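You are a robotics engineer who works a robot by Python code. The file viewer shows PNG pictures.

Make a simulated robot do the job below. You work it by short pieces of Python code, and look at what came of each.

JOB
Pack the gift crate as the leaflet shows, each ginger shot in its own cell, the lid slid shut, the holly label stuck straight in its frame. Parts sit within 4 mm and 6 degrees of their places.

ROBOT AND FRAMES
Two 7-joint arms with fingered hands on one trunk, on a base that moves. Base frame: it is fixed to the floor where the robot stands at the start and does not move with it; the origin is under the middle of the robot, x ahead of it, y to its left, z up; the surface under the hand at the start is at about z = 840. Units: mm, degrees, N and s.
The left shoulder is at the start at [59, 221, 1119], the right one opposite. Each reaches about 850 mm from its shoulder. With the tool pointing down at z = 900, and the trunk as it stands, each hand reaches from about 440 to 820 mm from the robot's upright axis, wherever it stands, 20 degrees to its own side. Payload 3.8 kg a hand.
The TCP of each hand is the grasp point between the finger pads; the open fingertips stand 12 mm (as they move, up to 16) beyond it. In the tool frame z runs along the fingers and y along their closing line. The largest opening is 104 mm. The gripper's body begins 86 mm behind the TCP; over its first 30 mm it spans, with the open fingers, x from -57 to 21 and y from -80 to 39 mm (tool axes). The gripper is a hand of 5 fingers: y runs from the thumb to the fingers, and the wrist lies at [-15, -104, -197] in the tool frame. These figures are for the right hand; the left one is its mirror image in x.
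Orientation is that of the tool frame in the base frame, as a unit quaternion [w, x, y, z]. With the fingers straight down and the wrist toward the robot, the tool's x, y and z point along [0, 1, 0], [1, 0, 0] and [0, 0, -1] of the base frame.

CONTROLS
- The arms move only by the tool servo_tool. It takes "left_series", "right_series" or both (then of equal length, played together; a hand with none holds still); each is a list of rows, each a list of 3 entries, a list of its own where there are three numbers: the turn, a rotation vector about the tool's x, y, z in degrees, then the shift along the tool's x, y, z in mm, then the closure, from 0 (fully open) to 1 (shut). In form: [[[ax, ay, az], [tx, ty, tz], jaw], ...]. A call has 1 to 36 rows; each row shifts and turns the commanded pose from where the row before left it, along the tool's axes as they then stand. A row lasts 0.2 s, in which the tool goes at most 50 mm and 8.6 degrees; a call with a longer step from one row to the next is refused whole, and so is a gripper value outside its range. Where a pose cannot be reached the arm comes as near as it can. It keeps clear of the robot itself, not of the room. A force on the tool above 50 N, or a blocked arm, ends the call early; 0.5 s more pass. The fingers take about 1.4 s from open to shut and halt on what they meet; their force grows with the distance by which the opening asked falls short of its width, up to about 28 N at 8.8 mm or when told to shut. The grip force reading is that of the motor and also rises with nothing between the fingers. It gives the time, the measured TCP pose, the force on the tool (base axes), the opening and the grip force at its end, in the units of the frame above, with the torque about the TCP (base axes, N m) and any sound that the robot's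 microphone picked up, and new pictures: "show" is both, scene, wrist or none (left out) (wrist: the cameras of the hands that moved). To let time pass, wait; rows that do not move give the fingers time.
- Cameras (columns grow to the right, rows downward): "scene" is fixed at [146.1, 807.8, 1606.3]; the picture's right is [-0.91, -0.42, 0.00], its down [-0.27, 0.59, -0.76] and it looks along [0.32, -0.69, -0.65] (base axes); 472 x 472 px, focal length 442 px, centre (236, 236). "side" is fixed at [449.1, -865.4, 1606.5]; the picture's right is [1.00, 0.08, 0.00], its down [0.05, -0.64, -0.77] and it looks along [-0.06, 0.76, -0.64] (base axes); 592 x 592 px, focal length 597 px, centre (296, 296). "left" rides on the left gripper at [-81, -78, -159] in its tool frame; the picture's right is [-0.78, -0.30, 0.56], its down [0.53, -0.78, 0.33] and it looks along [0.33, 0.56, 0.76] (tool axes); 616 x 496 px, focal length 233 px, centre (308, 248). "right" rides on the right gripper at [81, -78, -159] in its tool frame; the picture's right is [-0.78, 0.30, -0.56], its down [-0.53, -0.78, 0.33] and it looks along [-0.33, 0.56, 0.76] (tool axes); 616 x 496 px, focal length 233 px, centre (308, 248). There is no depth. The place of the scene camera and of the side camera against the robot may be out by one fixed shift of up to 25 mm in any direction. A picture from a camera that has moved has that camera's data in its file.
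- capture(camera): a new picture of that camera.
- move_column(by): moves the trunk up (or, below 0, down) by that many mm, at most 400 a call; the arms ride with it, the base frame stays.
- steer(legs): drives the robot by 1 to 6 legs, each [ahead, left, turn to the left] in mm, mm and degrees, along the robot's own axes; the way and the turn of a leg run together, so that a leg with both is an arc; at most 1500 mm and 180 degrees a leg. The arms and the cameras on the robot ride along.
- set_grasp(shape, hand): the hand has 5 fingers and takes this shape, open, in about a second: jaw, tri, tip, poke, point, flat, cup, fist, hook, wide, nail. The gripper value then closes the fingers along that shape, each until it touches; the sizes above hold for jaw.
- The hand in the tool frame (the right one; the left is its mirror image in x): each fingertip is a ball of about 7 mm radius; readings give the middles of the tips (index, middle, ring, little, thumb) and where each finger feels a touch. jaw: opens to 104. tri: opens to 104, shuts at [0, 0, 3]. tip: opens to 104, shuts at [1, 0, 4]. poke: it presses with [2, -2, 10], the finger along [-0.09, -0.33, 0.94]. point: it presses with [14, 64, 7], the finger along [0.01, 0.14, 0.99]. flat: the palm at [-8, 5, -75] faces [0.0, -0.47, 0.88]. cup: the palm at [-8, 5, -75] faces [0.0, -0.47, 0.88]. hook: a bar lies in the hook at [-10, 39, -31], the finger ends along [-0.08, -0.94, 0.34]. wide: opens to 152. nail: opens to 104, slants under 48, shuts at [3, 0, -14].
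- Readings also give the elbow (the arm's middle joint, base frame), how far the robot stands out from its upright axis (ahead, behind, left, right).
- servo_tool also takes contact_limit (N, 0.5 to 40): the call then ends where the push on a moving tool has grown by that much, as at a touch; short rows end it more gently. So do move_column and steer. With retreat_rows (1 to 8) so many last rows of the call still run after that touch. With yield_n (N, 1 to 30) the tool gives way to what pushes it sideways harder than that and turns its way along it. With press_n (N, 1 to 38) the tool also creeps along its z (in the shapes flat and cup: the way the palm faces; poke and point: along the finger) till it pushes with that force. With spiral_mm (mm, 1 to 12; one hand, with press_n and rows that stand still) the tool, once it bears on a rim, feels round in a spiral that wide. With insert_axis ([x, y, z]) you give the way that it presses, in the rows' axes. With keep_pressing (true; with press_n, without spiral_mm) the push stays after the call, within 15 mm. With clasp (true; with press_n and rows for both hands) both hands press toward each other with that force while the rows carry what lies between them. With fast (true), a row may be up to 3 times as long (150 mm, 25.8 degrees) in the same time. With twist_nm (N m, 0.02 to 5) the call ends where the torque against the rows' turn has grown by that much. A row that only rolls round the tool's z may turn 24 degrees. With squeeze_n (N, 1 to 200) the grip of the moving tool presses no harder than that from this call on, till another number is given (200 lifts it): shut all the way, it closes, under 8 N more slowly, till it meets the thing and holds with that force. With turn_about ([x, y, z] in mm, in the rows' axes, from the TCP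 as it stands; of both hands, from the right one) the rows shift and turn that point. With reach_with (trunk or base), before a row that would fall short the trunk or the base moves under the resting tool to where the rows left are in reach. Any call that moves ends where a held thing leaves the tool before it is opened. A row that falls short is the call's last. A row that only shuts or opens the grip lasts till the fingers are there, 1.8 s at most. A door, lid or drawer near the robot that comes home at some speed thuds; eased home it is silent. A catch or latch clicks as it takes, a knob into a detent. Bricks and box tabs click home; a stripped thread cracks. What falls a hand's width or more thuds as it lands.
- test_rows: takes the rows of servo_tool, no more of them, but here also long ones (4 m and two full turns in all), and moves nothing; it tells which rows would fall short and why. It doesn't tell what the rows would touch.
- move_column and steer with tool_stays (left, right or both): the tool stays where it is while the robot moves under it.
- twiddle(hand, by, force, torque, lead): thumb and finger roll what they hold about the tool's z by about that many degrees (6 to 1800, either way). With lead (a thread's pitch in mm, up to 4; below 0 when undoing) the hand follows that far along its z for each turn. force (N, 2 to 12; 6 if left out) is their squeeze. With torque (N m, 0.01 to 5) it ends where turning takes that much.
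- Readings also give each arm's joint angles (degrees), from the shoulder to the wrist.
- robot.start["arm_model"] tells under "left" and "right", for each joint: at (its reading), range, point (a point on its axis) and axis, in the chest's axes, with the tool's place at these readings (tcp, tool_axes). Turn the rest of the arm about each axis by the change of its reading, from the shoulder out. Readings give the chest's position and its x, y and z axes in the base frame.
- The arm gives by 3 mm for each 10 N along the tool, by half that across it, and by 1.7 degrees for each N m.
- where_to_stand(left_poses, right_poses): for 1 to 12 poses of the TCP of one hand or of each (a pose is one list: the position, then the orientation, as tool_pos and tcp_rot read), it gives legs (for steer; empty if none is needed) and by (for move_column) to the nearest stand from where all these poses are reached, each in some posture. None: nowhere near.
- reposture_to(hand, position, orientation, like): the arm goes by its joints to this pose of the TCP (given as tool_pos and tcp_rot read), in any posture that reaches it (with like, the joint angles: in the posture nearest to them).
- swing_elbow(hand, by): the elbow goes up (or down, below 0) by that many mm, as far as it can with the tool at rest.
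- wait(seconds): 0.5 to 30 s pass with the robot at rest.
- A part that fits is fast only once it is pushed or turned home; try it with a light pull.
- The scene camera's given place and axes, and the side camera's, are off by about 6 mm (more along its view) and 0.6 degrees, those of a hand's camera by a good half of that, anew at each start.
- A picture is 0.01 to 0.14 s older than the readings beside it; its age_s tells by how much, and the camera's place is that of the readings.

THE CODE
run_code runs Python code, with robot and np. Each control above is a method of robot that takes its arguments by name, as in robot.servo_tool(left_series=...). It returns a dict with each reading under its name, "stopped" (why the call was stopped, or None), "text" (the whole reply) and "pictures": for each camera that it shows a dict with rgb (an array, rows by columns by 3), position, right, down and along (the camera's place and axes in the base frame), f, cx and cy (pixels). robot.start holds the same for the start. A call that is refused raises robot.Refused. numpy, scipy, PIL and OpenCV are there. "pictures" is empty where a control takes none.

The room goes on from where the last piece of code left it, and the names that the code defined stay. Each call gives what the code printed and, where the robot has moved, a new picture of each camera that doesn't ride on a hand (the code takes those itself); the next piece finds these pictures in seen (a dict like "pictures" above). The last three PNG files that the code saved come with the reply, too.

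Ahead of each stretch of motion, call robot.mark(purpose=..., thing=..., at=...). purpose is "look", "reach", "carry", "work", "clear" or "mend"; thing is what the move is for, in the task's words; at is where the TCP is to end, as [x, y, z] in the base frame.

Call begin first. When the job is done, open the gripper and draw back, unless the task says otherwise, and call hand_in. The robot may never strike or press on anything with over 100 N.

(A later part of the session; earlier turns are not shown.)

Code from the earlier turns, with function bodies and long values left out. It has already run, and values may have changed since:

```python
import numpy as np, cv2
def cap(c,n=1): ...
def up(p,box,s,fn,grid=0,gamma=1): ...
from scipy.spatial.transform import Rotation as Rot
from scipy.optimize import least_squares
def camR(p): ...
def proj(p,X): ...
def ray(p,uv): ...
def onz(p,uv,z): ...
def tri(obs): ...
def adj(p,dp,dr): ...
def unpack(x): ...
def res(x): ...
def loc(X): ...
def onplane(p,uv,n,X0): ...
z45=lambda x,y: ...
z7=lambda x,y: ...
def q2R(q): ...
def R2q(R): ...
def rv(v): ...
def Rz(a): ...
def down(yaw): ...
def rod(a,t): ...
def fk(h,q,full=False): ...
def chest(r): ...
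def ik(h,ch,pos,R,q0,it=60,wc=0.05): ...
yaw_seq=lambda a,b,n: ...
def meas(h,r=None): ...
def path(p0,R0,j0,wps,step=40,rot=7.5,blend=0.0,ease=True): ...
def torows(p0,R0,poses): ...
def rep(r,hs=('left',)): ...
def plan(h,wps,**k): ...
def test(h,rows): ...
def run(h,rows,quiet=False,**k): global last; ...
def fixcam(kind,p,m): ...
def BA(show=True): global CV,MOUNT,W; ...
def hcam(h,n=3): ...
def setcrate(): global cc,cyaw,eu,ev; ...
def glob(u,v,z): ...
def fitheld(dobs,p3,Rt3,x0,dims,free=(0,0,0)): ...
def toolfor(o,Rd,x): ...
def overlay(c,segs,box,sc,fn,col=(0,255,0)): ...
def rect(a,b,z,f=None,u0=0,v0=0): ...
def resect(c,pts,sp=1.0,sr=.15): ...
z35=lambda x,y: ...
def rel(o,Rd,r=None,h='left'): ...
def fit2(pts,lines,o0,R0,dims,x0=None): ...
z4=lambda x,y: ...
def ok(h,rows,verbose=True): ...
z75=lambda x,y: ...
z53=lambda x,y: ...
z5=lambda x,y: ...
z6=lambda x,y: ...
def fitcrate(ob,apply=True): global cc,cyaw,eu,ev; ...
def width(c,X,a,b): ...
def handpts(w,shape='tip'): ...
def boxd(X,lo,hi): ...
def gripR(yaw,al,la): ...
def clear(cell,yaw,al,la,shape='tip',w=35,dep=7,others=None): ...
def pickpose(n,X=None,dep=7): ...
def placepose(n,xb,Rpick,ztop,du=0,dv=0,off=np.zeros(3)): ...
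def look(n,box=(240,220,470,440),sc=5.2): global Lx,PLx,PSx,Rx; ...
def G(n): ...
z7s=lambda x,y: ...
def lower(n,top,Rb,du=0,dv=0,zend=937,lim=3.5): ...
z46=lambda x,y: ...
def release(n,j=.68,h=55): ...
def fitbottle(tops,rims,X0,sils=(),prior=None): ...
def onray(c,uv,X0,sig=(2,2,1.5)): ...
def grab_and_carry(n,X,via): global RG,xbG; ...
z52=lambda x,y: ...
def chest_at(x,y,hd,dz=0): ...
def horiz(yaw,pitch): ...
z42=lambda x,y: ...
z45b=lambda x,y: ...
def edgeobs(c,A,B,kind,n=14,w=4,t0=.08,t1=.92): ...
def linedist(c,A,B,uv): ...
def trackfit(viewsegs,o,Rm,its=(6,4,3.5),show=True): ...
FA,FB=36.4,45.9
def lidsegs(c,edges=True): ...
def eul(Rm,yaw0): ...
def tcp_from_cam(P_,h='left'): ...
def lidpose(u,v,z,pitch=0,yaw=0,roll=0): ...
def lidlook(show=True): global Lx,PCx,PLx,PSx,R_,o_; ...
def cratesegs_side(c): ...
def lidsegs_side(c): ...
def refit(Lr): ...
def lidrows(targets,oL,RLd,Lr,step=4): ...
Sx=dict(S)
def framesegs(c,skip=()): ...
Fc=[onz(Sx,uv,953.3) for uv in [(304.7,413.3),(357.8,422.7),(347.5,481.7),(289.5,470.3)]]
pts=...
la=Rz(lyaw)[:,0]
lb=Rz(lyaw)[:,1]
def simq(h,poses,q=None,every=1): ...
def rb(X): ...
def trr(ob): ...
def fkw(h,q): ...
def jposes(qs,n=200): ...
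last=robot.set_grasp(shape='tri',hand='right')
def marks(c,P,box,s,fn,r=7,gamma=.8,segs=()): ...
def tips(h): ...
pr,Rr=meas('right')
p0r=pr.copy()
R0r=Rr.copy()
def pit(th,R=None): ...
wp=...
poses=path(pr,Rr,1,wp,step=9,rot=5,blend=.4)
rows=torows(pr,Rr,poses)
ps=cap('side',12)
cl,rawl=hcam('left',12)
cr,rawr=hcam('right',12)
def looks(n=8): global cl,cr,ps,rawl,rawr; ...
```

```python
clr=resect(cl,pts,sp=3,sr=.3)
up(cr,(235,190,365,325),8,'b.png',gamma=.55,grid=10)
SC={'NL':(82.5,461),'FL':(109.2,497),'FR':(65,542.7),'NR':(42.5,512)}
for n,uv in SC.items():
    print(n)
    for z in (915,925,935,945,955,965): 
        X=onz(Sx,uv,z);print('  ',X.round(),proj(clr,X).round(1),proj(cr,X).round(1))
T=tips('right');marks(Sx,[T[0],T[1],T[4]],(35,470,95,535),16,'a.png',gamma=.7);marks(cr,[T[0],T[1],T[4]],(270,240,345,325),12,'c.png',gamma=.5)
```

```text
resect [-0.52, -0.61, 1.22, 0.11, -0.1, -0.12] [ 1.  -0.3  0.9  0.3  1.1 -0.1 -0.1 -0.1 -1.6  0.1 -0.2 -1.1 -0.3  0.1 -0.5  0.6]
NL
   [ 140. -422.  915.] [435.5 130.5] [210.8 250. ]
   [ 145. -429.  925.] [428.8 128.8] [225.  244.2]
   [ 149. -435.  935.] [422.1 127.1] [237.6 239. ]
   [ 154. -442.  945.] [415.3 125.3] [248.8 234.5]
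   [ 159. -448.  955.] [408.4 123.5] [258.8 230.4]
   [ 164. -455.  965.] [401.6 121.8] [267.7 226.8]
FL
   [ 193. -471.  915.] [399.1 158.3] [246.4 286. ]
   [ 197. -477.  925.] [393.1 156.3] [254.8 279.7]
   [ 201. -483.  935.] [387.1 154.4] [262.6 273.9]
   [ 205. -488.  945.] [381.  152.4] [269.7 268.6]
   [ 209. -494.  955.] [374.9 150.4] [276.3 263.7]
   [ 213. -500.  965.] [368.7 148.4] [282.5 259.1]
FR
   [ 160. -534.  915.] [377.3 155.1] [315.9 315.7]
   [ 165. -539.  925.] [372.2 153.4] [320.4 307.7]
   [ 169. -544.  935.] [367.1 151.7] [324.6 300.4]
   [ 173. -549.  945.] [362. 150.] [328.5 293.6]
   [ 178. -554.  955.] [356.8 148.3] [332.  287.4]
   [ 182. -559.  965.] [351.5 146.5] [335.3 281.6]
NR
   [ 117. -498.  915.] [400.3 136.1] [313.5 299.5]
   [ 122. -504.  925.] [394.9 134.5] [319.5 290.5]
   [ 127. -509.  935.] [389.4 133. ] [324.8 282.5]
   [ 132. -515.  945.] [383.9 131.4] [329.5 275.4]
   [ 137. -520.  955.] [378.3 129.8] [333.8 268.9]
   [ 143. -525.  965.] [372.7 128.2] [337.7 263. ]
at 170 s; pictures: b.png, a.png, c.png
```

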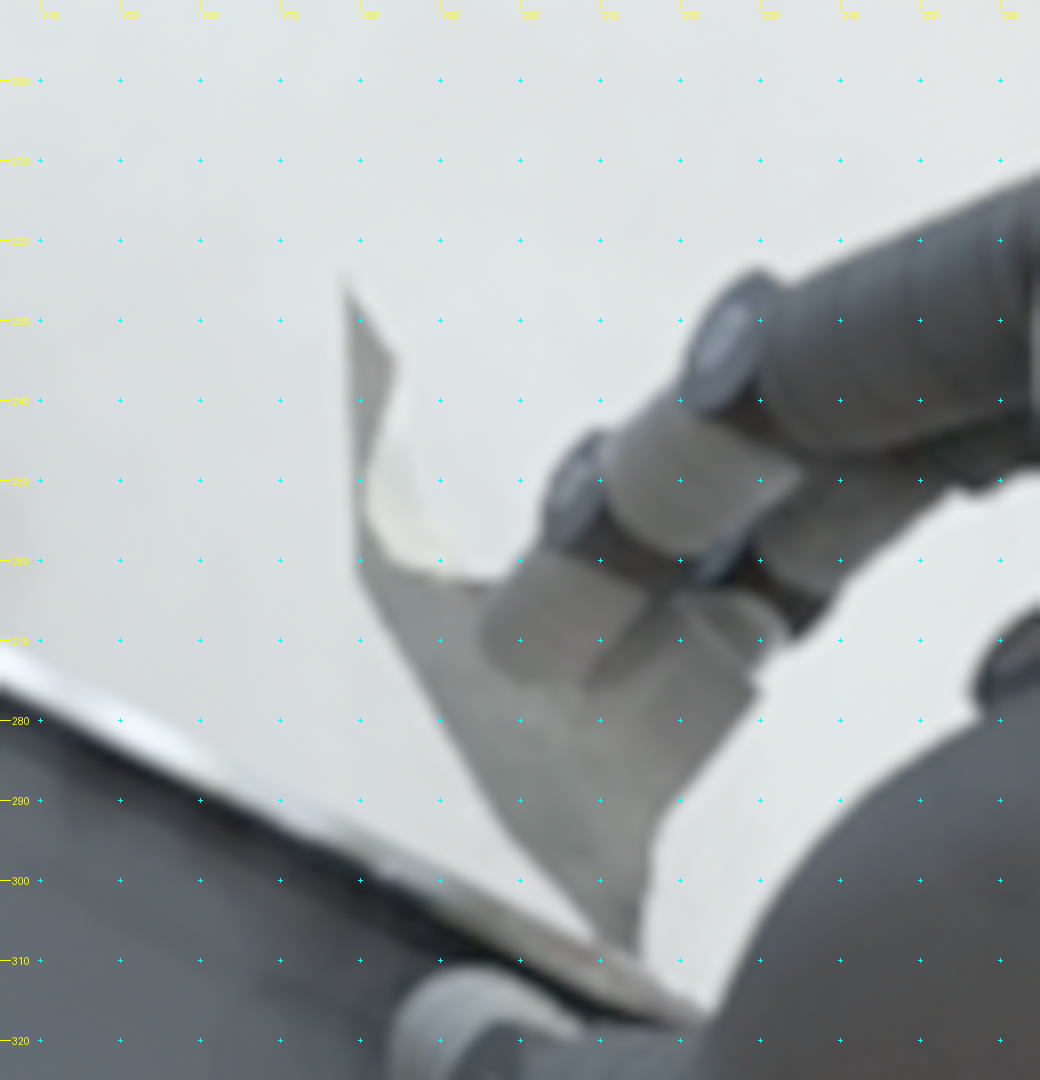

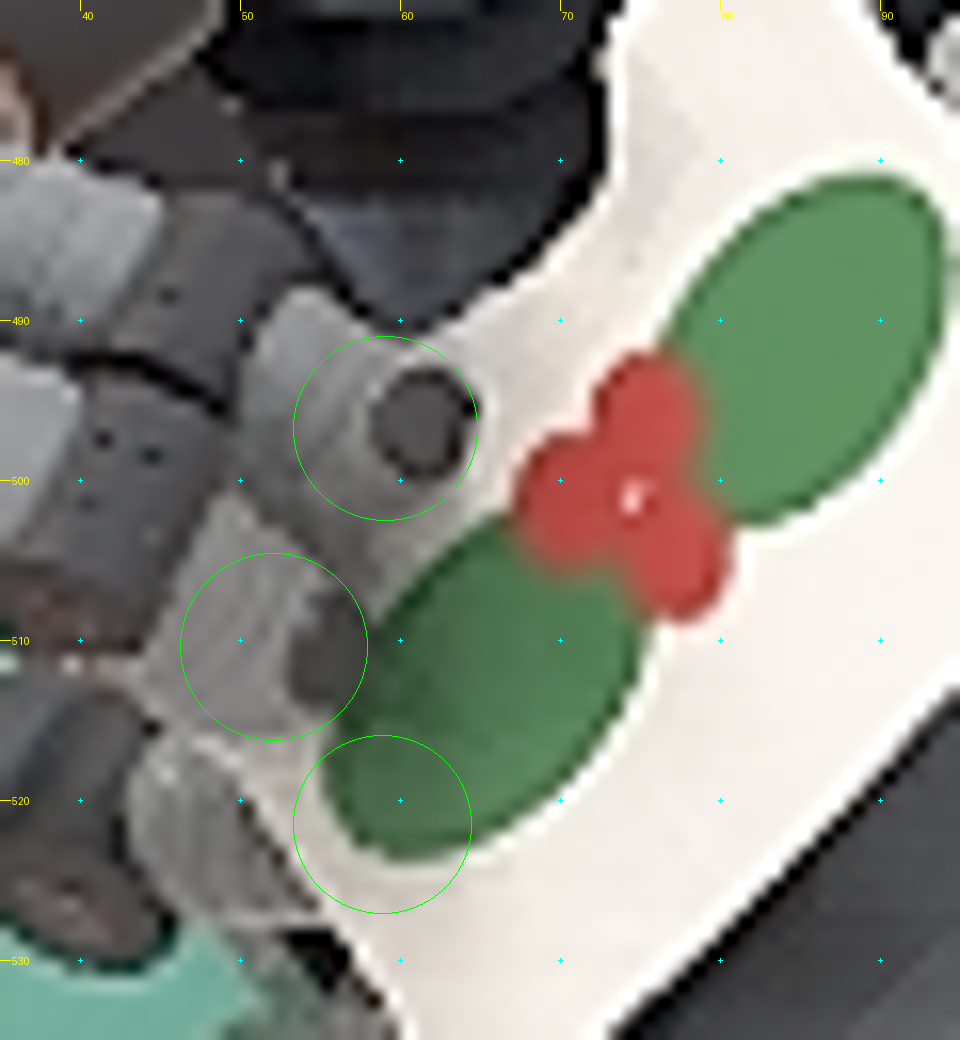

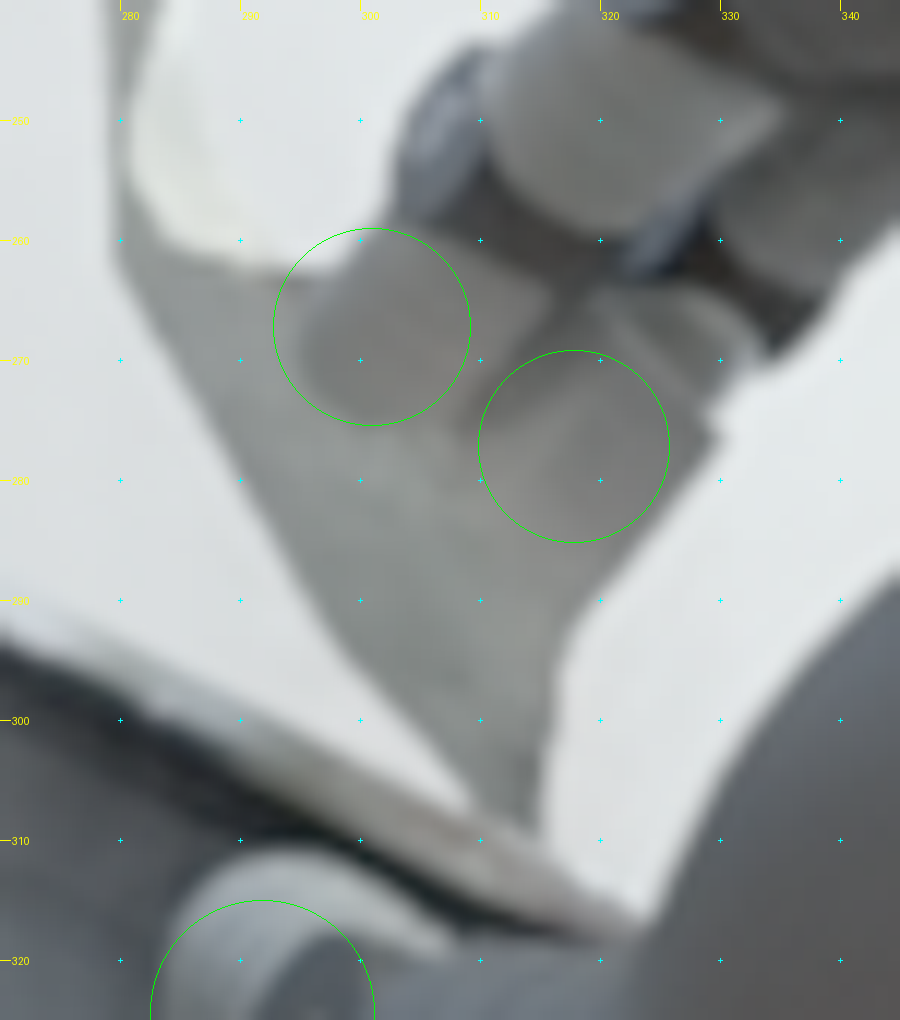

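```python
pr,Rr=meas('right')
tgt=pr+[4,0,30]
rows=plan('right',[(tgt,Rr,.7)],step=6)
if ok('right',rows):
    robot.mark(purpose='carry',thing='holly label',at=tgt.round().tolist())
    run('right',rows,contact_limit=5);print(last['right_fingertips'],last.get('right_touch'))
looks()
up(Sx,(5,440,125,555),9,'a.png',grid=10,gamma=.7);up(cr,(215,200,375,345),6.5,'b.png',gamma=.55,grid=10);up(cl,(345,85,445,170),11,'c.png',grid=10,gamma=.6)
```

```text
7 every row is in reach
t 172.2 stopped None {}
right [ 136.4 -499.3  949.7] yaw -14.0 z [ 98.4  -5.9 -16.6] F [-0.1, 0.6, 0.4] M [0.0, -0.01, -0.02] w 30.8 g 0.1 q [ -40.    1.   12.  123.  146.  -55. -128.] el [-294.8, -274.5, 974.5]
[[9.2, 23.3, 3.9], [-9.1, 23.1, 4.2], [-25.2, -6.1, -56.3], [-36.7, -7.4, -62.2], [0.3, -24.5, 2.9]] [[3.7, 25.4, 6.2], None, None, None, None]
at 172 s; pictures: scene, side, a.png, b.png, c.png
```

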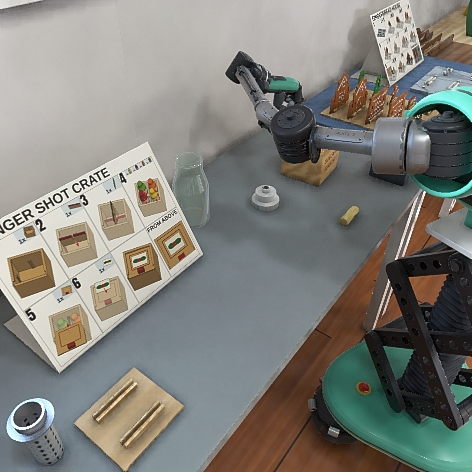

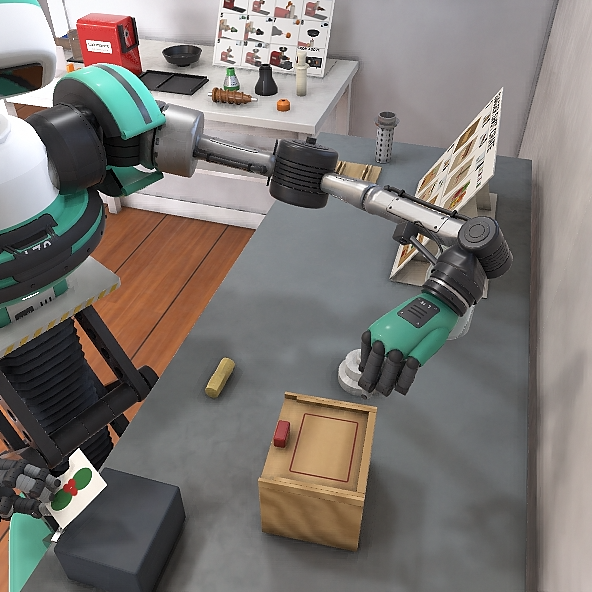

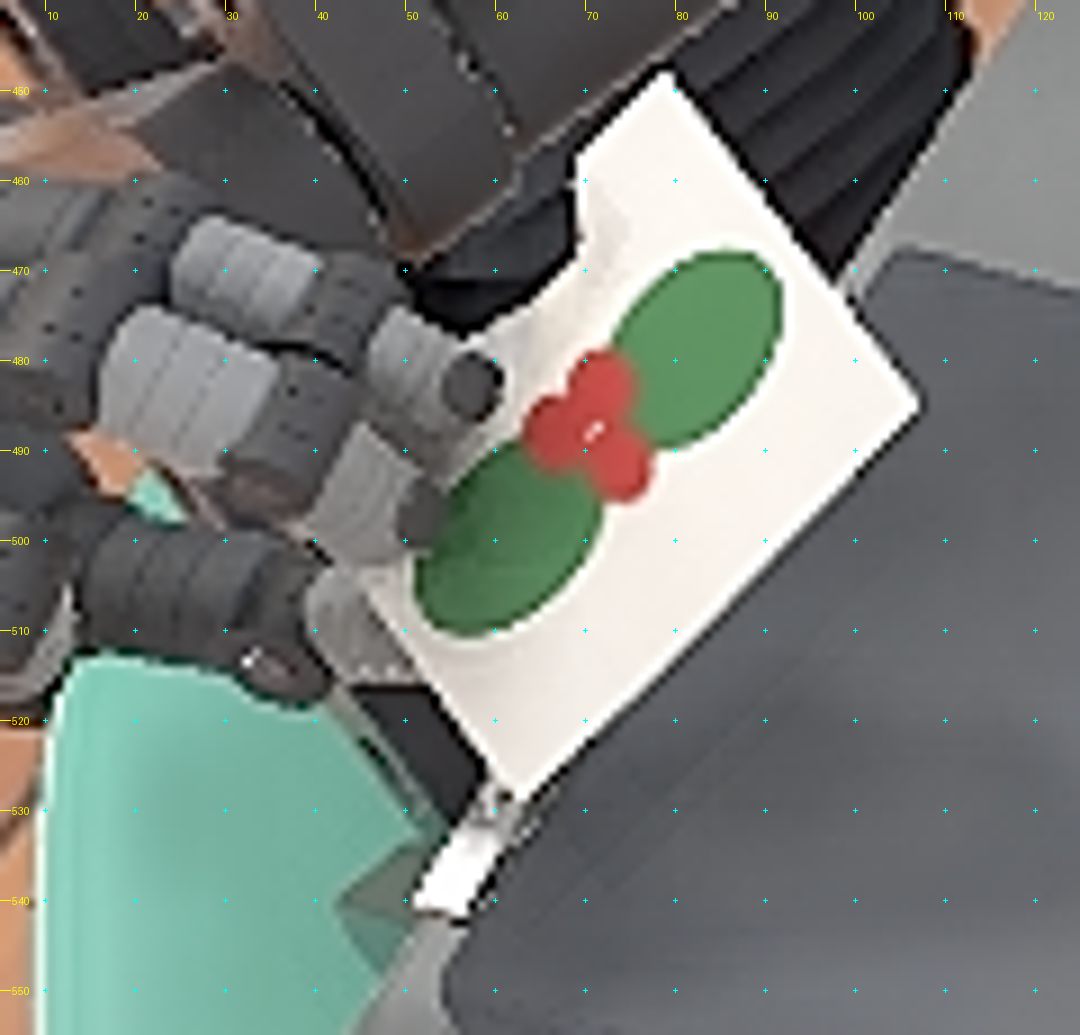

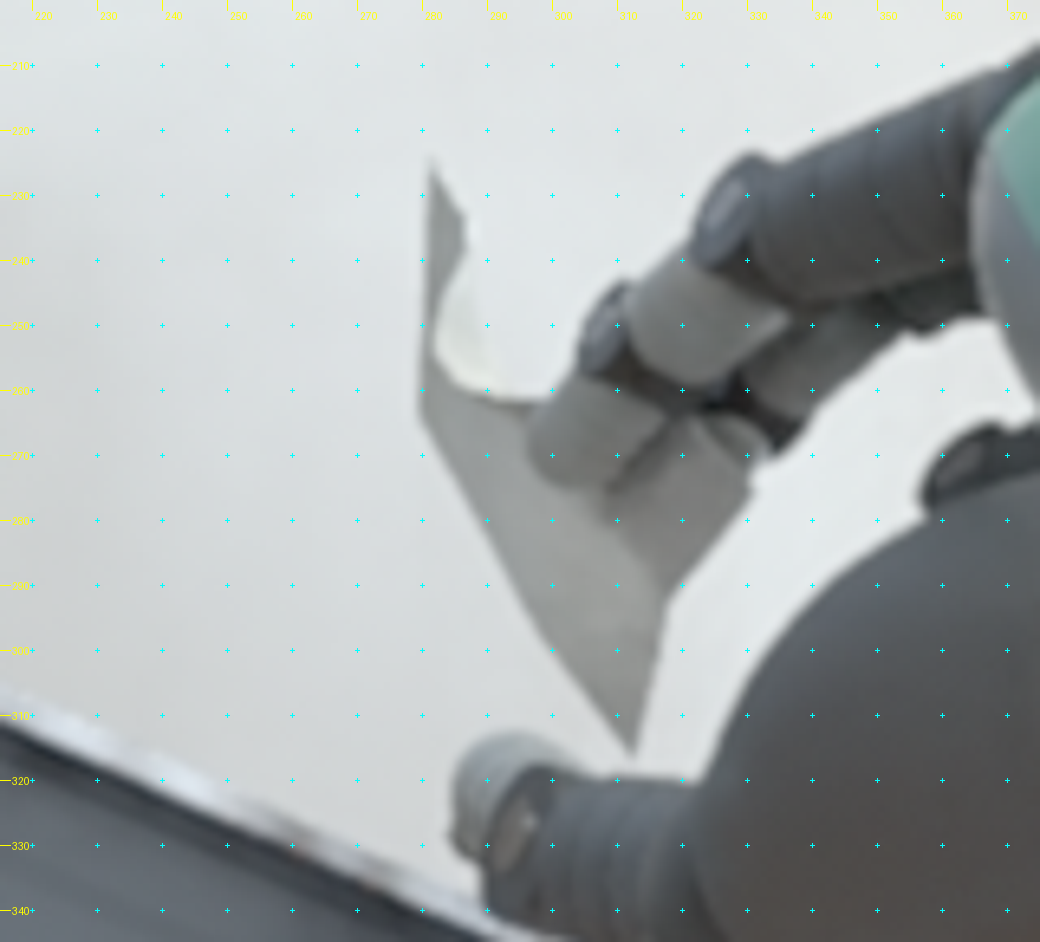

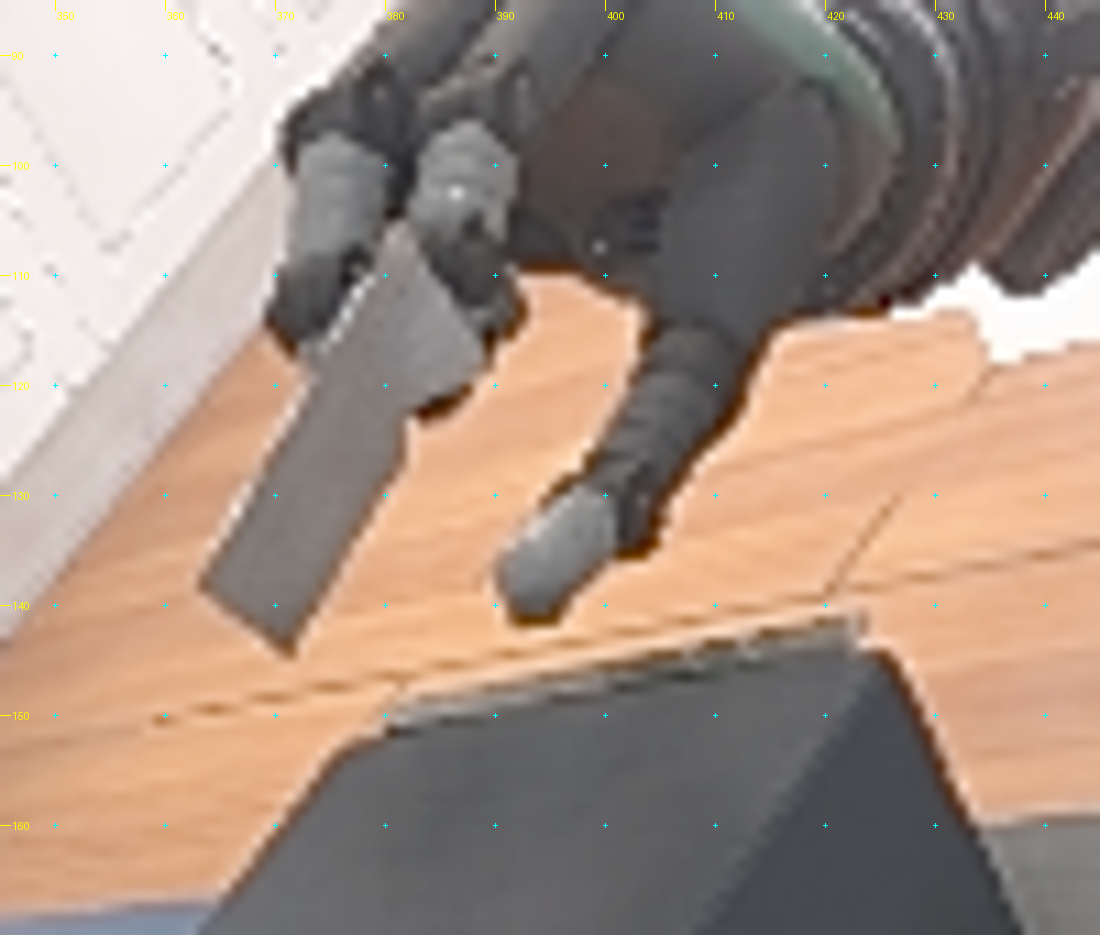

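```python
clr=resect(cl,pts,sp=3,sr=.3)
OB={'NL':[(Sx,(78.8,447.3)),(clr,(381.7,105)),(cr,(281.3,223.5))],'FL':[(Sx,(107.6,485)),(clr,(363,138.2)),(cr,(279.3,262.5))],'FR':[(Sx,(62,529.5)),(clr,(371.4,145.3)),(cr,(312.6,316.8))],'NR':[(Sx,(38.5,498.5)),(cr,(331,275.5))],
 'mid':[(Sx,(71,487.7))]}
pr,Rr=meas('right');LW={};LT={}
for n,ob in OB.items():
    if len(ob)>1:
        X=tri(ob);LW[n]=X;LT[n]=Rr.T@(X-pr);print(n,X.round(1),LT[n].round(1),[(proj(c,X)-uv).round(1).tolist() for c,uv in ob])
for a,b in (('NL','FL'),('FL','FR'),('FR','NR'),('NR','NL'),('NL','FR'),('NR','FL')): print(a,b,np.linalg.norm(LW[a]-LW[b]).round(1))
def labframe(L):
    b=L['FL']-L['FR'];b/=np.linalg.norm(b);a=L['FL']-L['NL'];a-=b*(a@b);a/=np.linalg.norm(a);return (L['FL']+L['FR'])/2,np.c_[a,b,np.cross(a,b)]
fe,Rlab=labframe(LT);print(fe,Rlab)
Xm=onplane(Sx,(71,487.7),pr+Rr@fe,Rr@Rlab[:,2]) if True else None
print('mid',Rlab.T@(Rr.T@(Xm-pr)-fe))
for n in LT: print(n,(Rlab.T@(LT[n]-fe)).round(1))
for t,nm in zip(last['right_fingertips'],'index middle ring little thumb'.split()): print(nm,(Rlab.T@(np.array(t)-fe)).round(1))
FC=loc(np.mean(Fc,0));print(FC)
def handfor(th,h=0,du=0,dv=0):
    Rd=Rz(cyaw)@rv([0,th,0]);R=Rd@Rlab.T;return glob(FC[0]+28.25+du,FC[1]+dv,953.8+h)-R@fe,R
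for th in (10,20,30,40):
    p,R=handfor(th);print('th',th,'tcp',loc(p).round(),'z',(Rz(-cyaw)@R[:,2]).round(2),'y',(Rz(-cyaw)@R[:,1]).round(2))
    for nm,t in (('index',(9,23,4)),('middle',(-9,23,4)),('thumb.7',(0,-24.5,3)),('thumb.9',(0,-13,3)),('thumbmid',(3,-35,-40)),('thumbbase',(8,-52,-70)),('cam',(81,-78,-159)),('wrist',(-15,-104,-197))): print('    ',nm,loc(p+R@np.array(t)).round(),(p+R@np.array(t)).round())
```

```text
resect [-0.43, -0.61, 1.22, 0.11, -0.1, -0.12] [ 1.  -0.3  0.8  0.3  1.1 -0.1 -0.1 -0.1 -1.6  0.1 -0.2 -1.1 -0.3  0.1 -0.5  0.6]
NL [ 173.9 -465.7 1008.7] [37.7 62.9 25.2] [[0.4, 0.4], [0.3, 0.6], [0.9, -1.4]]
FL [ 214.6 -497.4  987.1] [ 8.1 49.7 70.7] [[0.2, -0.5], [0.3, 0.5], [0.9, -0.3]]
FR [ 163.1 -531.5  941.3] [-30.7  -2.6  29.6] [[0.9, -0.4], [0.4, 0.3], [1.8, -0.4]]
NR [ 134.8 -513.8  972.6] [-13.8  22.9  -4.6] [[-0.2, 0.2], [-0.3, -0.2]]
NL FL 55.9
FL FR 77.0
FR NR 45.8
NR NL 71.7
NL FR 94.8
NR FL 82.8
[-11.3  23.5  50.1] [[-0.5  0.5 -0.7]
 [-0.2  0.7  0.7]
 [ 0.8  0.5 -0.2]]
mid [-293.2 -587.8 -933.6]
NL [-55.9  38.1  -0. ]
FL [-0.  38.5 -0. ]
FR [  0.  -38.5  -0. ]
NR [-42.8 -30.9  14.4]
index [-48.3 -14.5  -3. ]
middle [-38.3 -23.7   9.2]
ring [-71.7 -84.   14.5]
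little [-70.  -93.8  22.8]
thumb [-32.9 -52.  -29.8]
[  4.9   0.7 953.3]
th 10 tcp [ -9. -36. 949.] z [ 0.8  0.5 -0.4] y [-0.1  0.7  0.7]
     index [-15. -14. 959.] [ 440. -409.  959.]
     middle [ -3. -23. 969.] [ 450. -420.  969.]
     thumb.7 [ -4. -51. 930.] [ 446. -448.  930.]
     thumb.9 [ -5. -44. 939.] [ 445. -440.  939.]
     thumbmid [-37. -80. 937.] [ 409. -472.  937.]
     thumbbase [ -61. -105.  933.] [ 382. -494.  933.]
     cam [-172. -133.  906.] [ 269. -508.  906.]
     wrist [-136. -220.  957.] [ 294. -598.  957.]
th 20 tcp [ -9. -36. 957.] z [ 0.7  0.5 -0.5] y [0.  0.7 0.7]
     index [-13. -14. 967.] [ 442. -409.  967.]
     middle [  0. -23. 976.] [ 453. -420.  976.]
     thumb.7 [ -8. -51. 937.] [ 442. -447.  937.]
     thumb.9 [ -8. -44. 946.] [ 443. -439.  946.]
     thumbmid [-39. -80. 950.] [ 407. -472.  950.]
     thumbbase [ -63. -105.  950.] [ 380. -493.  950.]
     cam [-178. -133.  942.] [ 263. -507.  942.]
     wrist [-133. -220.  986.] [ 297. -598.  986.]
th 30 tcp [ -8. -36. 964.] z [ 0.6  0.5 -0.6] y [0.1 0.7 0.7]
     index [-10. -14. 975.] [ 445. -410.  975.]
     middle [  4. -23. 981.] [ 458. -421.  981.]
     thumb.7 [-10. -51. 944.] [ 440. -447.  944.]
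     thumb.9 [ -8. -44. 953.] [ 443. -439.  953.]
     thumbmid [-39. -80. 962.] [ 408. -472.  962.]
     thumbbase [ -63. -105.  967.] [ 381. -493.  967.]
     cam [-176. -133.  979.] [ 265. -507.  979.]
     wrist [-125. -220. 1015.] [ 305. -599. 1015.]
th 40 tcp [ -6. -36. 971.] z [ 0.5  0.5 -0.7] y [0.3 0.7 0.7]
     index [ -6. -14. 982.] [ 449. -410.  982.]
     middle [ 10. -23. 986.] [ 463. -421.  986.]
     thumb.7 [-11. -51. 952.] [ 439. -447.  952.]
     thumb.9 [ -8. -44. 960.] [ 443. -439.  960.]
     thumbmid [-36. -80. 975.] [ 410. -472.  975.]
     thumbbase [ -59. -105.  983.] [ 385. -494.  983.]
     cam [-169. -133. 1015.] [ 272. -508. 1015.]
     wrist [-112. -220. 1041.] [ 318. -601. 1041.]
at 172 s; pictures: none, as the robot has not moved
```

```python
# closing to 0.9 moves the index, and the label with it, about 11 mm toward the tool's -y
fe=fe+[0,-10.5,0]
ph,Rh=handfor(38,h=35)
pr,Rr=meas('right')
from scipy.spatial.transform import Slerp
sl=Slerp([0,1],Rot.from_matrix([Rr,Rh]))
wp=[(pr+[20,0,40],sl(.1).as_matrix(),.75),(pr+(ph-pr)*[.6,.6,0]+[0,0,85],sl(.7).as_matrix(),.9),(ph,Rh,.9)]
poses=path(pr,Rr,.7,wp,step=28,rot=5.5,blend=1.0);rows=torows(pr,Rr,poses)
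ch=chest(last);simq('right',poses,every=2)
for p,R,j in poses[::2]: print('label low corner',(p+R@(LT['FR']+[0,-10,0])).round(),'thumb',(p+R@[0,-20,3]).round())
ok('right',rows);ok('right',torows(pr,Rr,poses+[(handfor(38)[0],Rh,.9),(handfor(38)[0]+[-30,-10,40],Rh,.9)]))
```

```text
[ 142. -499.  961.] [ -36.  -10.   18.  125.  130.  -61. -115.] 0.0 13 el [-251. -238.  963.] wr [ -71. -505.  894.] cam [ -25. -411.  915.]
[ 175. -494.  994.] [ -31.   -3.   16.  130.  121.  -56. -103.] 0.0 14 el [-252. -278.  945.] wr [ -39. -529.  942.] cam [  -4. -430.  954.]
[ 220. -482. 1007.] [-21.   5.  11. 129. 111. -53. -92.] 0.0 15 el [-237. -339.  925.] wr [  10. -551.  976.] cam [  31. -447.  977.]
[ 266. -470. 1019.] [ -8.  13.   4. 125. 103. -53. -81.] 0.0 19 el [-203. -406.  915.] wr [  66. -570. 1011.] cam [  72. -464. 1003.]
[ 311. -458. 1030.] [  7.  18.  -4. 118.  98. -55. -72.] 0.0 26 el [-153. -466.  922.] wr [ 128. -585. 1046.] cam [ 118. -481. 1030.]
[ 360. -446. 1028.] [ 22.  19. -13. 106.  97. -58. -71.] 0.0 38 el [ -97. -502.  939.] wr [ 195. -592. 1063.] cam [ 171. -491. 1042.]
[ 411. -434. 1019.] [ 35.  16. -22.  92.  98. -62. -73.] 0.0 39 el [ -39. -521.  966.] wr [ 264. -594. 1072.] cam [ 229. -497. 1046.]
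[ 449. -426. 1012.] [ 45.  12. -28.  78.  99. -65. -77.] 0.0 35 el [   6. -527.  995.] wr [ 318. -594. 1078.] cam [ 273. -501. 1050.]
label low corner [ 168. -531.  943.] thumb [ 142. -499.  941.]
label low corner [ 203. -524.  976.] thumb [ 173. -495.  974.]
label low corner [ 251. -509.  989.] thumb [ 217. -485.  987.]
label low corner [ 298. -494. 1000.] thumb [ 261. -475. 1000.]
label low corner [ 346. -479. 1011.] thumb [ 307. -466. 1012.]
label low corner [ 396. -464. 1007.] thumb [ 355. -455. 1011.]
label low corner [ 447. -449.  997.] thumb [ 406. -445. 1002.]
label low corner [ 485. -438.  989.] thumb [ 444. -437.  996.]
15 every row is in reach
17 every row is in reach
at 172 s; pictures: scene, side
```

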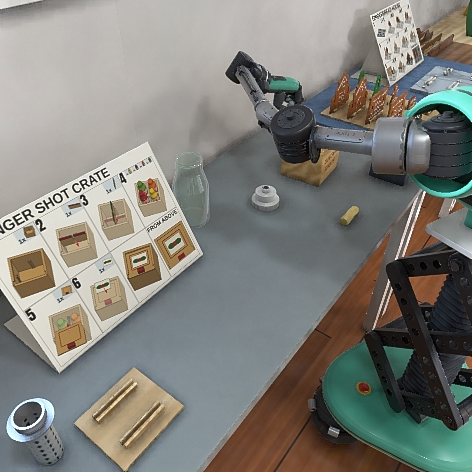

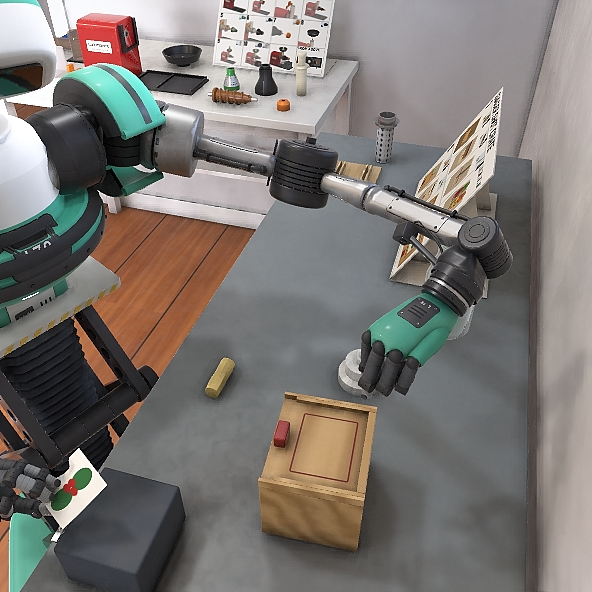

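```python
robot.mark(purpose='carry',thing='holly label',at=handfor(38)[0].round().tolist())
run('right',rows);print(last['right_fingertips'],last.get('right_touch'))
looks()
up(Sx,(250,350,400,500),7,'a.png',grid=10,gamma=.8);up(cr,(195,200,375,370),6,'b.png',gamma=.7,grid=10);up(cl,(290,170,450,340),6.5,'c.png',grid=10,gamma=.7)
```

```text
t 175.8 stopped None {}
right [ 448.9 -425.1 1012.2] yaw 64.0 z [ 55.8  46.7 -68.7] F [0.2, 0.4, -0.2] M [0.0, -0.01, -0.03] w 10.9 g 0.1 q [ 52.  22. -42.  78. 115. -55. -80.] el [-5.2, -566.1, 1022.9]
[[8.9, 12.5, 2.9], [-9.1, 11.9, 4.8], [-25.5, -7.0, -55.6], [-36.8, -8.2, -62.7], [0.2, -13.4, 3.3]] [[3.5, 15.5, 4.6], None, None, None, None]
at 176 s; pictures: scene, side, a.png, b.png, c.png
```

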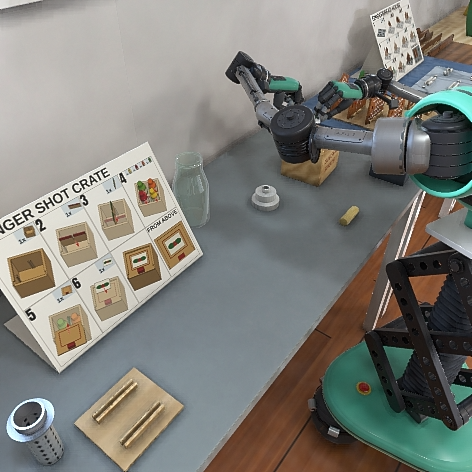

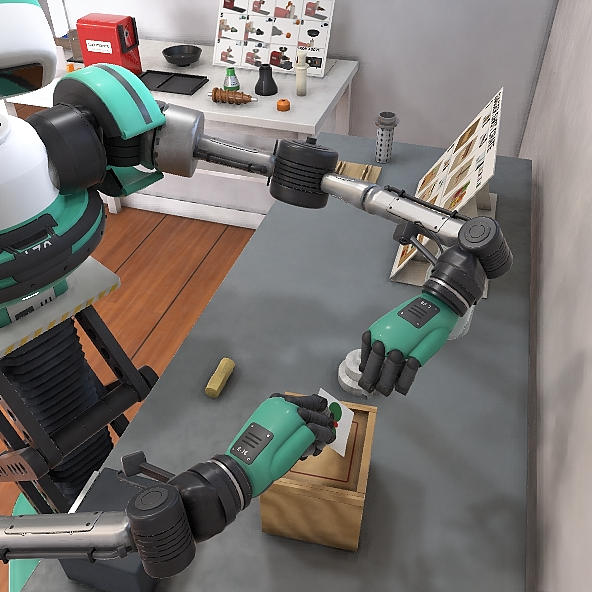

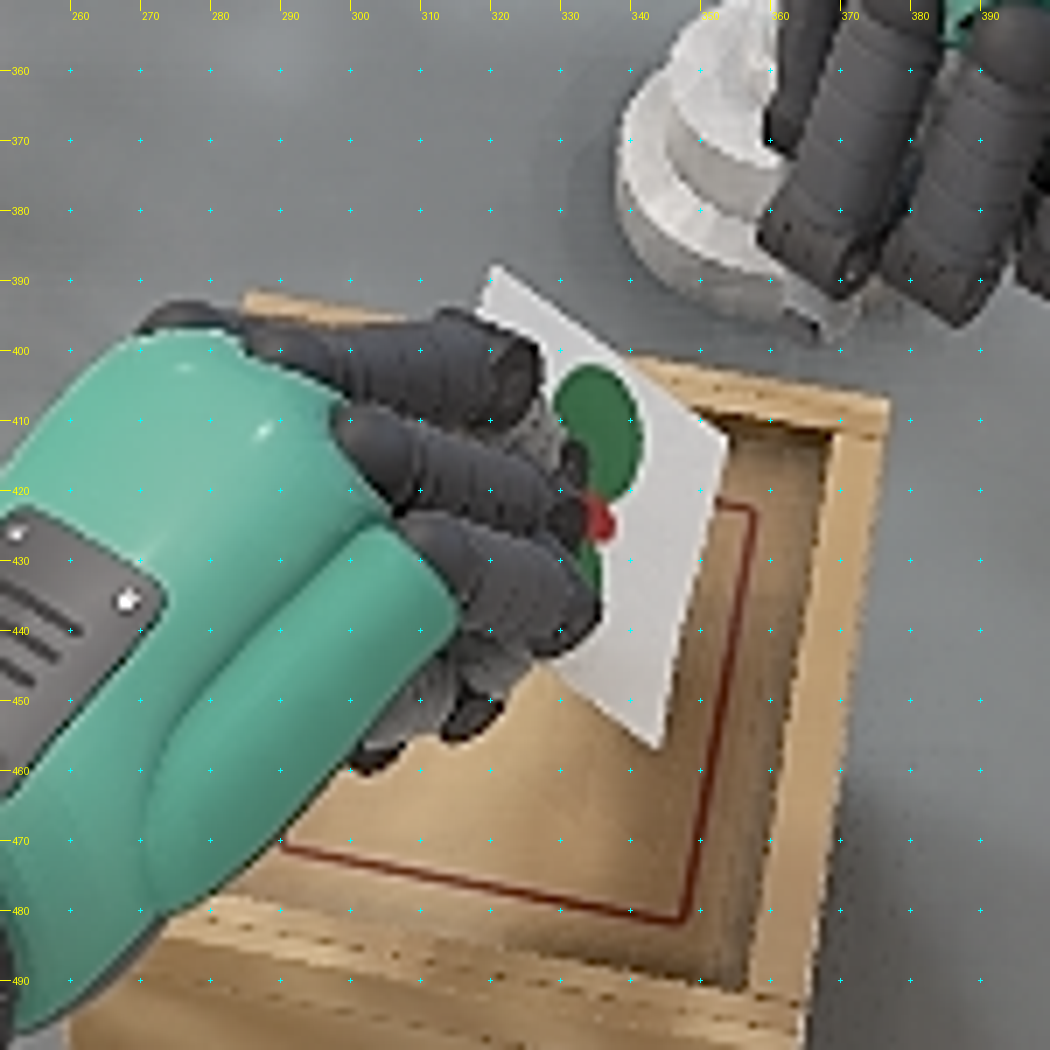

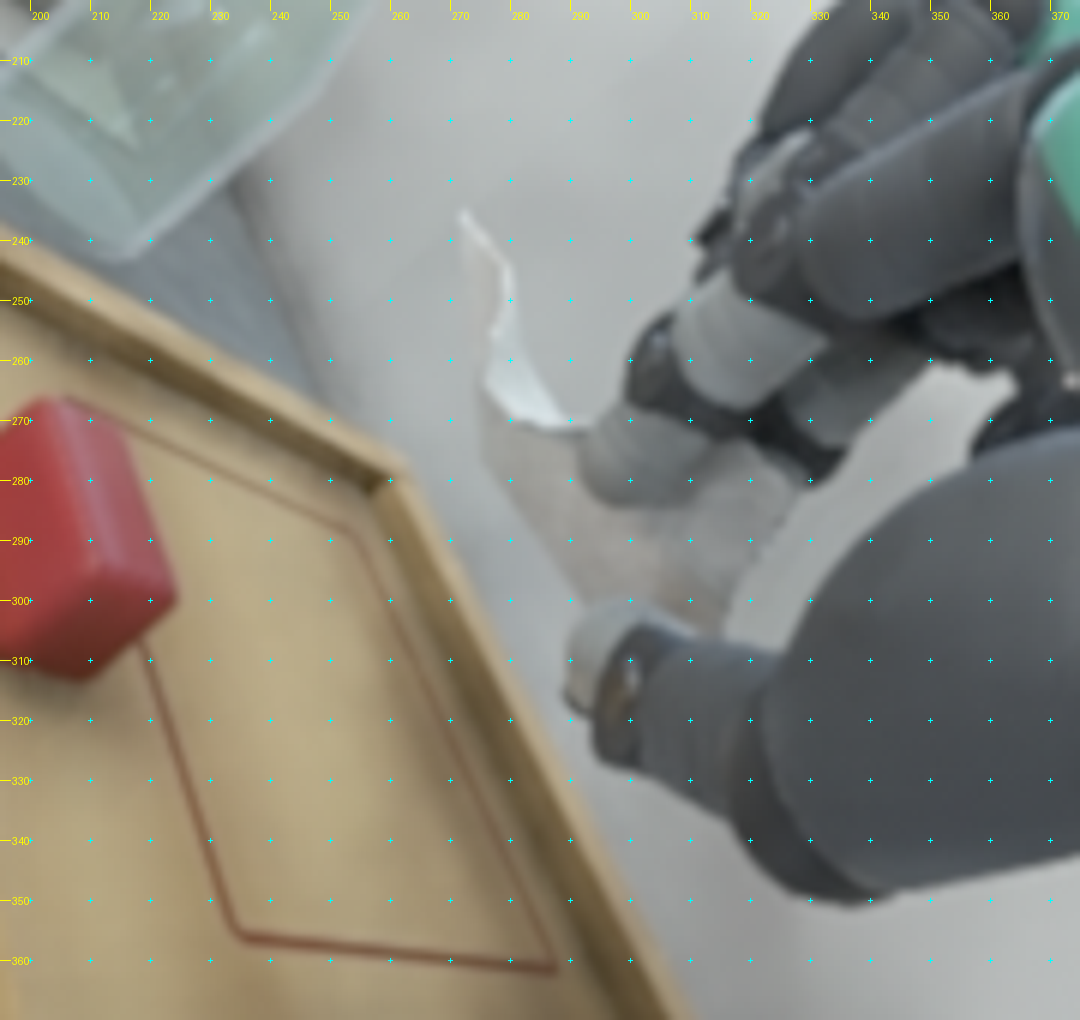

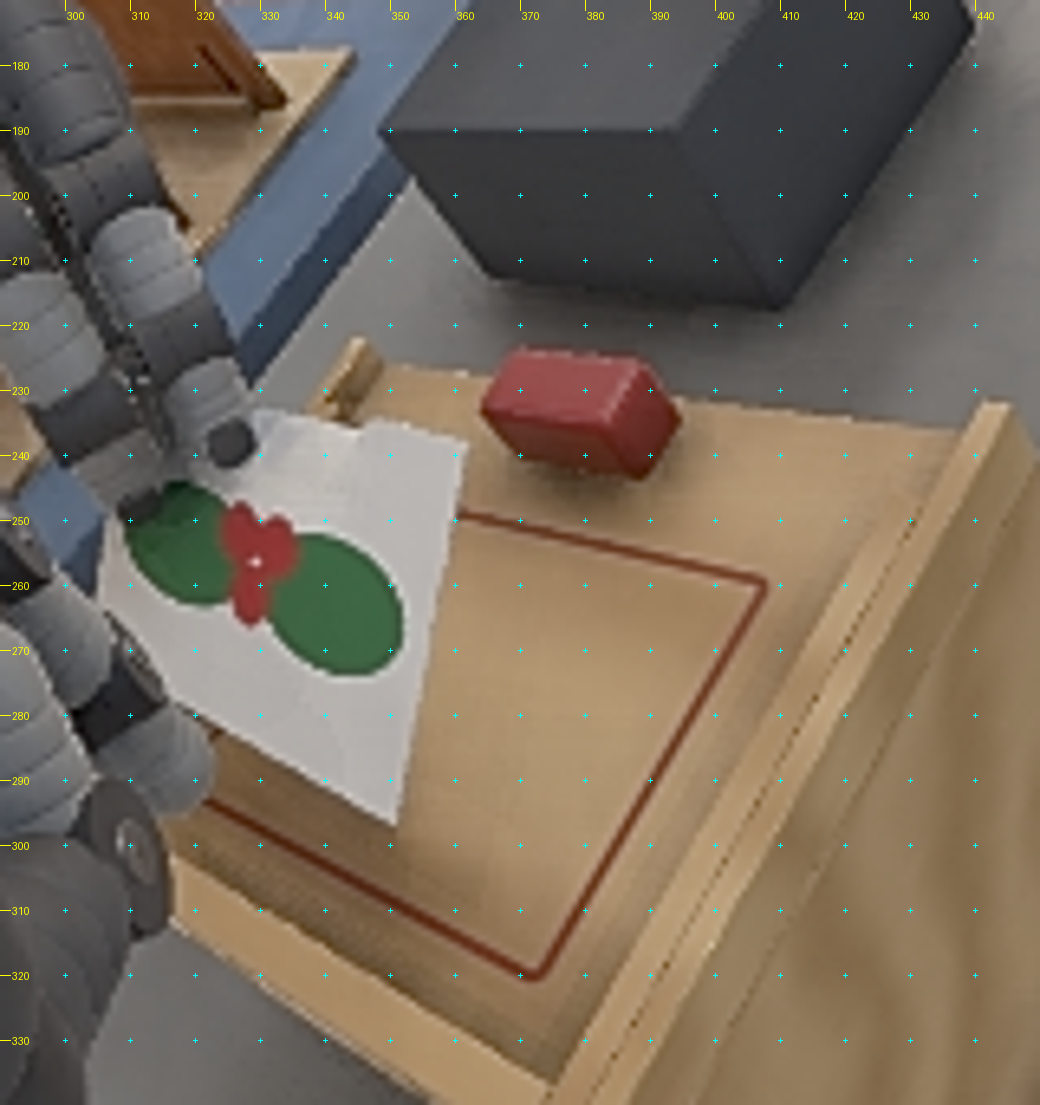

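```python
# frame in the side camera (z fixed), from the earlier clear picture's corner fit, refined on the lines now visible
Fo=np.mean(Fc,0);Fy=np.degrees(np.arctan2(*((Fc[1]-Fc[0]+Fc[2]-Fc[3])[[1,0]])));print(Fo,Fy,cyaw)
Fy=-7.35;FR_=Rz(Fy)
def fl(X): return FR_.T@(np.array(X)-Fo)
def fg(u,v,h=0): return Fo+FR_@np.array([u,v,h],float)
FS=[((-FA,FB),(FA,FB)),((FA,FB),(FA,-FB)),((FA,-FB),(-FA,-FB)),((-FA,-FB),(-FA,FB))]
def resect_frame(c,segs,extra=(),sp=2.5,sr=.3,w=(5,3.5)):
    c0=c;x=np.zeros(6)
    for ww in w:
        cc_=adj(c0,x[:3],x[3:]);cc_['rgb']=c0['rgb']
        O=[(fg(*A),fg(*B),np.array(edgeobs(cc_,fg(*A),fg(*B),'ridge',w=ww))) for A,B in segs];O=[o for o in O if len(o[2])]
        def f(x):
            k=adj(c0,x[:3],x[3:]);return np.r_[np.concatenate([linedist(k,A,B,U)/.4 for A,B,U in O]+[(proj(k,X)-uv)/1.0 for X,uv in extra]),x[:3]/sp,x[3:]/sr]
        x=least_squares(f,x,loss='cauchy').x
    k=adj(c0,x[:3],x[3:]);k['rgb']=c0['rgb']
    print('resect',x.round(2).tolist(),[(len(U),round(float(np.median(linedist(k,A,B,U))),2)) for A,B,U in O]);return k
Sf=resect_frame(Sx,[((FA,FB),(FA,-FB)),((FA,-FB),(-FA,-FB))],sp=.5,sr=.02)
Lf=resect_frame(cl,[FS[0],((FA,FB),(FA,-25)),((-FA,-15),(-FA,FB))],extra=pts[3:])
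Rf=resect_frame(cr,[((-10,FB),(FA,FB)),FS[1],FS[2],((-FA,-FB),(-FA,-10))],w=(7,4))
OB={'NL':[(Sf,(320.6,387.5)),(Lf,(362,238.3)),(Rf,(272,234))],'FL':[(Sf,(354.2,412.2)),(Lf,(351,297.3)),(Rf,(275.5,277))]}
for n,ob in OB.items():
    X=tri(ob[:2]);LW[n]=X;print(n,fl(X).round(1),[(proj(c,X)-uv).round(1).tolist() for c,uv in ob])
for h in (30,35,40,45,50): X=onz(Sf,(344,457.3),953.3+h);print(fl(X).round(1),np.linalg.norm(X-LW['FL']).round(1),np.linalg.norm(X-LW['NL']).round(1),proj(Lf,X).round(1),linedist(Lf,LW['FL'],X,[(318,279)]).round(1),proj(Rf,X).round(1))
```

```text
[ 461.2 -397.   953.3] -7.665461118226746 -7.151206907888833
resect [-0.07, 0.58, 0.18, 0.01, -0.0, -0.0] [(14, -0.01), (14, -0.02)]
resect [-1.07, 0.11, 0.84, 0.13, -0.17, -0.06] [(14, 0.02), (14, 0.0), (14, 0.01)]
resect [-0.77, 2.25, -0.28, -0.11, -0.03, 0.11] [(14, 0.01), (14, 0.0)]
NL [-15.   40.7  64.3] [[0.1, 0.1], [0.1, -0.2], [0.8, -0.1]]
FL [30.9 36.6 32.4] [[0.1, 0.0], [0.1, -0.2], [0.5, -2.0]]
[ 28.2 -32.6  30. ] 69.3 91.7 [313.  276.7] [0.3] [302.8 327.7]
[ 28.5 -36.1  35. ] 72.8 93.0 [308.6 273.9] [0.] [308.9 327.5]
[ 28.8 -39.7  40. ] 76.7 94.7 [304.2 271.1] [-0.2] [315.1 327.3]
[ 29.  -43.2  45. ] 80.8 96.7 [299.8 268.4] [-0.4] [321.5 327.1]
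[ 29.3 -46.7  50. ] 85.2 99.1 [295.5 265.7] [-0.5] [328.1 326.9]
at 176 s; pictures: none, as the robot has not moved
```

```python
LW['FR']=onz(Sf,(344,457.3),953.3+40)
def correct(th,h,du=0,dv=0):
    pr,Rr=meas('right');e,Rl_=labframe(LW)
    Rd=FR_@rv([0,th,0]);dR=Rd@Rl_.T;return fg(28.25+du,dv,h+.5)+dR@(pr-e),dR@Rr
p2,R2=correct(35,0)
print('turn',np.degrees(Rot.from_matrix(R2@meas('right')[1].T).as_rotvec()).round(1))
for nm,t in (('index',(9,12.5,3)),('middle',(-9,12,4.8)),('thumb',(0,-13.4,3.3)),('thumb2',(2,-22,-20)),('thumbmid',(4,-35,-45)),('cam',(81,-78,-159)),('wrist',(-15,-104,-197))): print('    ',nm,fl(p2+R2@np.array(t)).round(),(p2+R2@np.array(t)).round())
p2,R2=correct(35,7)
rows=plan('right',[(p2,R2,.9)],step=8,rot=2.5)
if ok('right',rows) and fl(p2+R2@np.array([0,-13.4,3.3]))[2]>12:
    run('right',rows,contact_limit=4);print(last['right_fingertips'],last.get('right_touch'))
    looks()
    up(Sx,(290,380,380,500),9,'a.png',grid=10,gamma=.8);up(cr,(215,210,345,360),7,'b.png',gamma=.7,grid=10);up(cl,(295,205,425,335),8,'c.png',grid=10,gamma=.7)
```

```text
turn [ 5.7 -0.7  1.6]
     index [-13. -17.  26.] [ 446. -412.  980.]
     middle [  3. -25.  28.] [ 461. -422.  981.]
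     thumb [-11. -37.   8.] [ 446. -433.  961.]
     thumb2 [-25. -56.  16.] [ 429. -449.  969.]
     thumbmid [-42. -78.  21.] [ 410. -469.  975.]
     cam [-171. -136.   48.] [ 274. -510. 1001.]
     wrist [-113. -223.   68.] [ 321. -604. 1021.]
5 every row is in reach
t 178.0 stopped None {}
right [ 448.6 -427.   980.7] yaw 63.6 z [ 54.8  54.5 -63.5] F [0.0, -0.4, 0.8] M [-0.04, -0.03, 0.0] w 11.1 g 0.0 q [ 48.  18. -39.  71. 120. -59. -88.] el [-3.8, -549.0, 1006.1]
[[9.2, 11.9, 3.7], [-9.1, 11.9, 4.8], [-25.5, -7.0, -55.6], [-36.8, -8.2, -62.7], [0.2, -13.4, 3.3]] [[4.2, 15.3, 5.4], None, None, None, None]
at 178 s; pictures: scene, side, a.png, b.png, c.png
```

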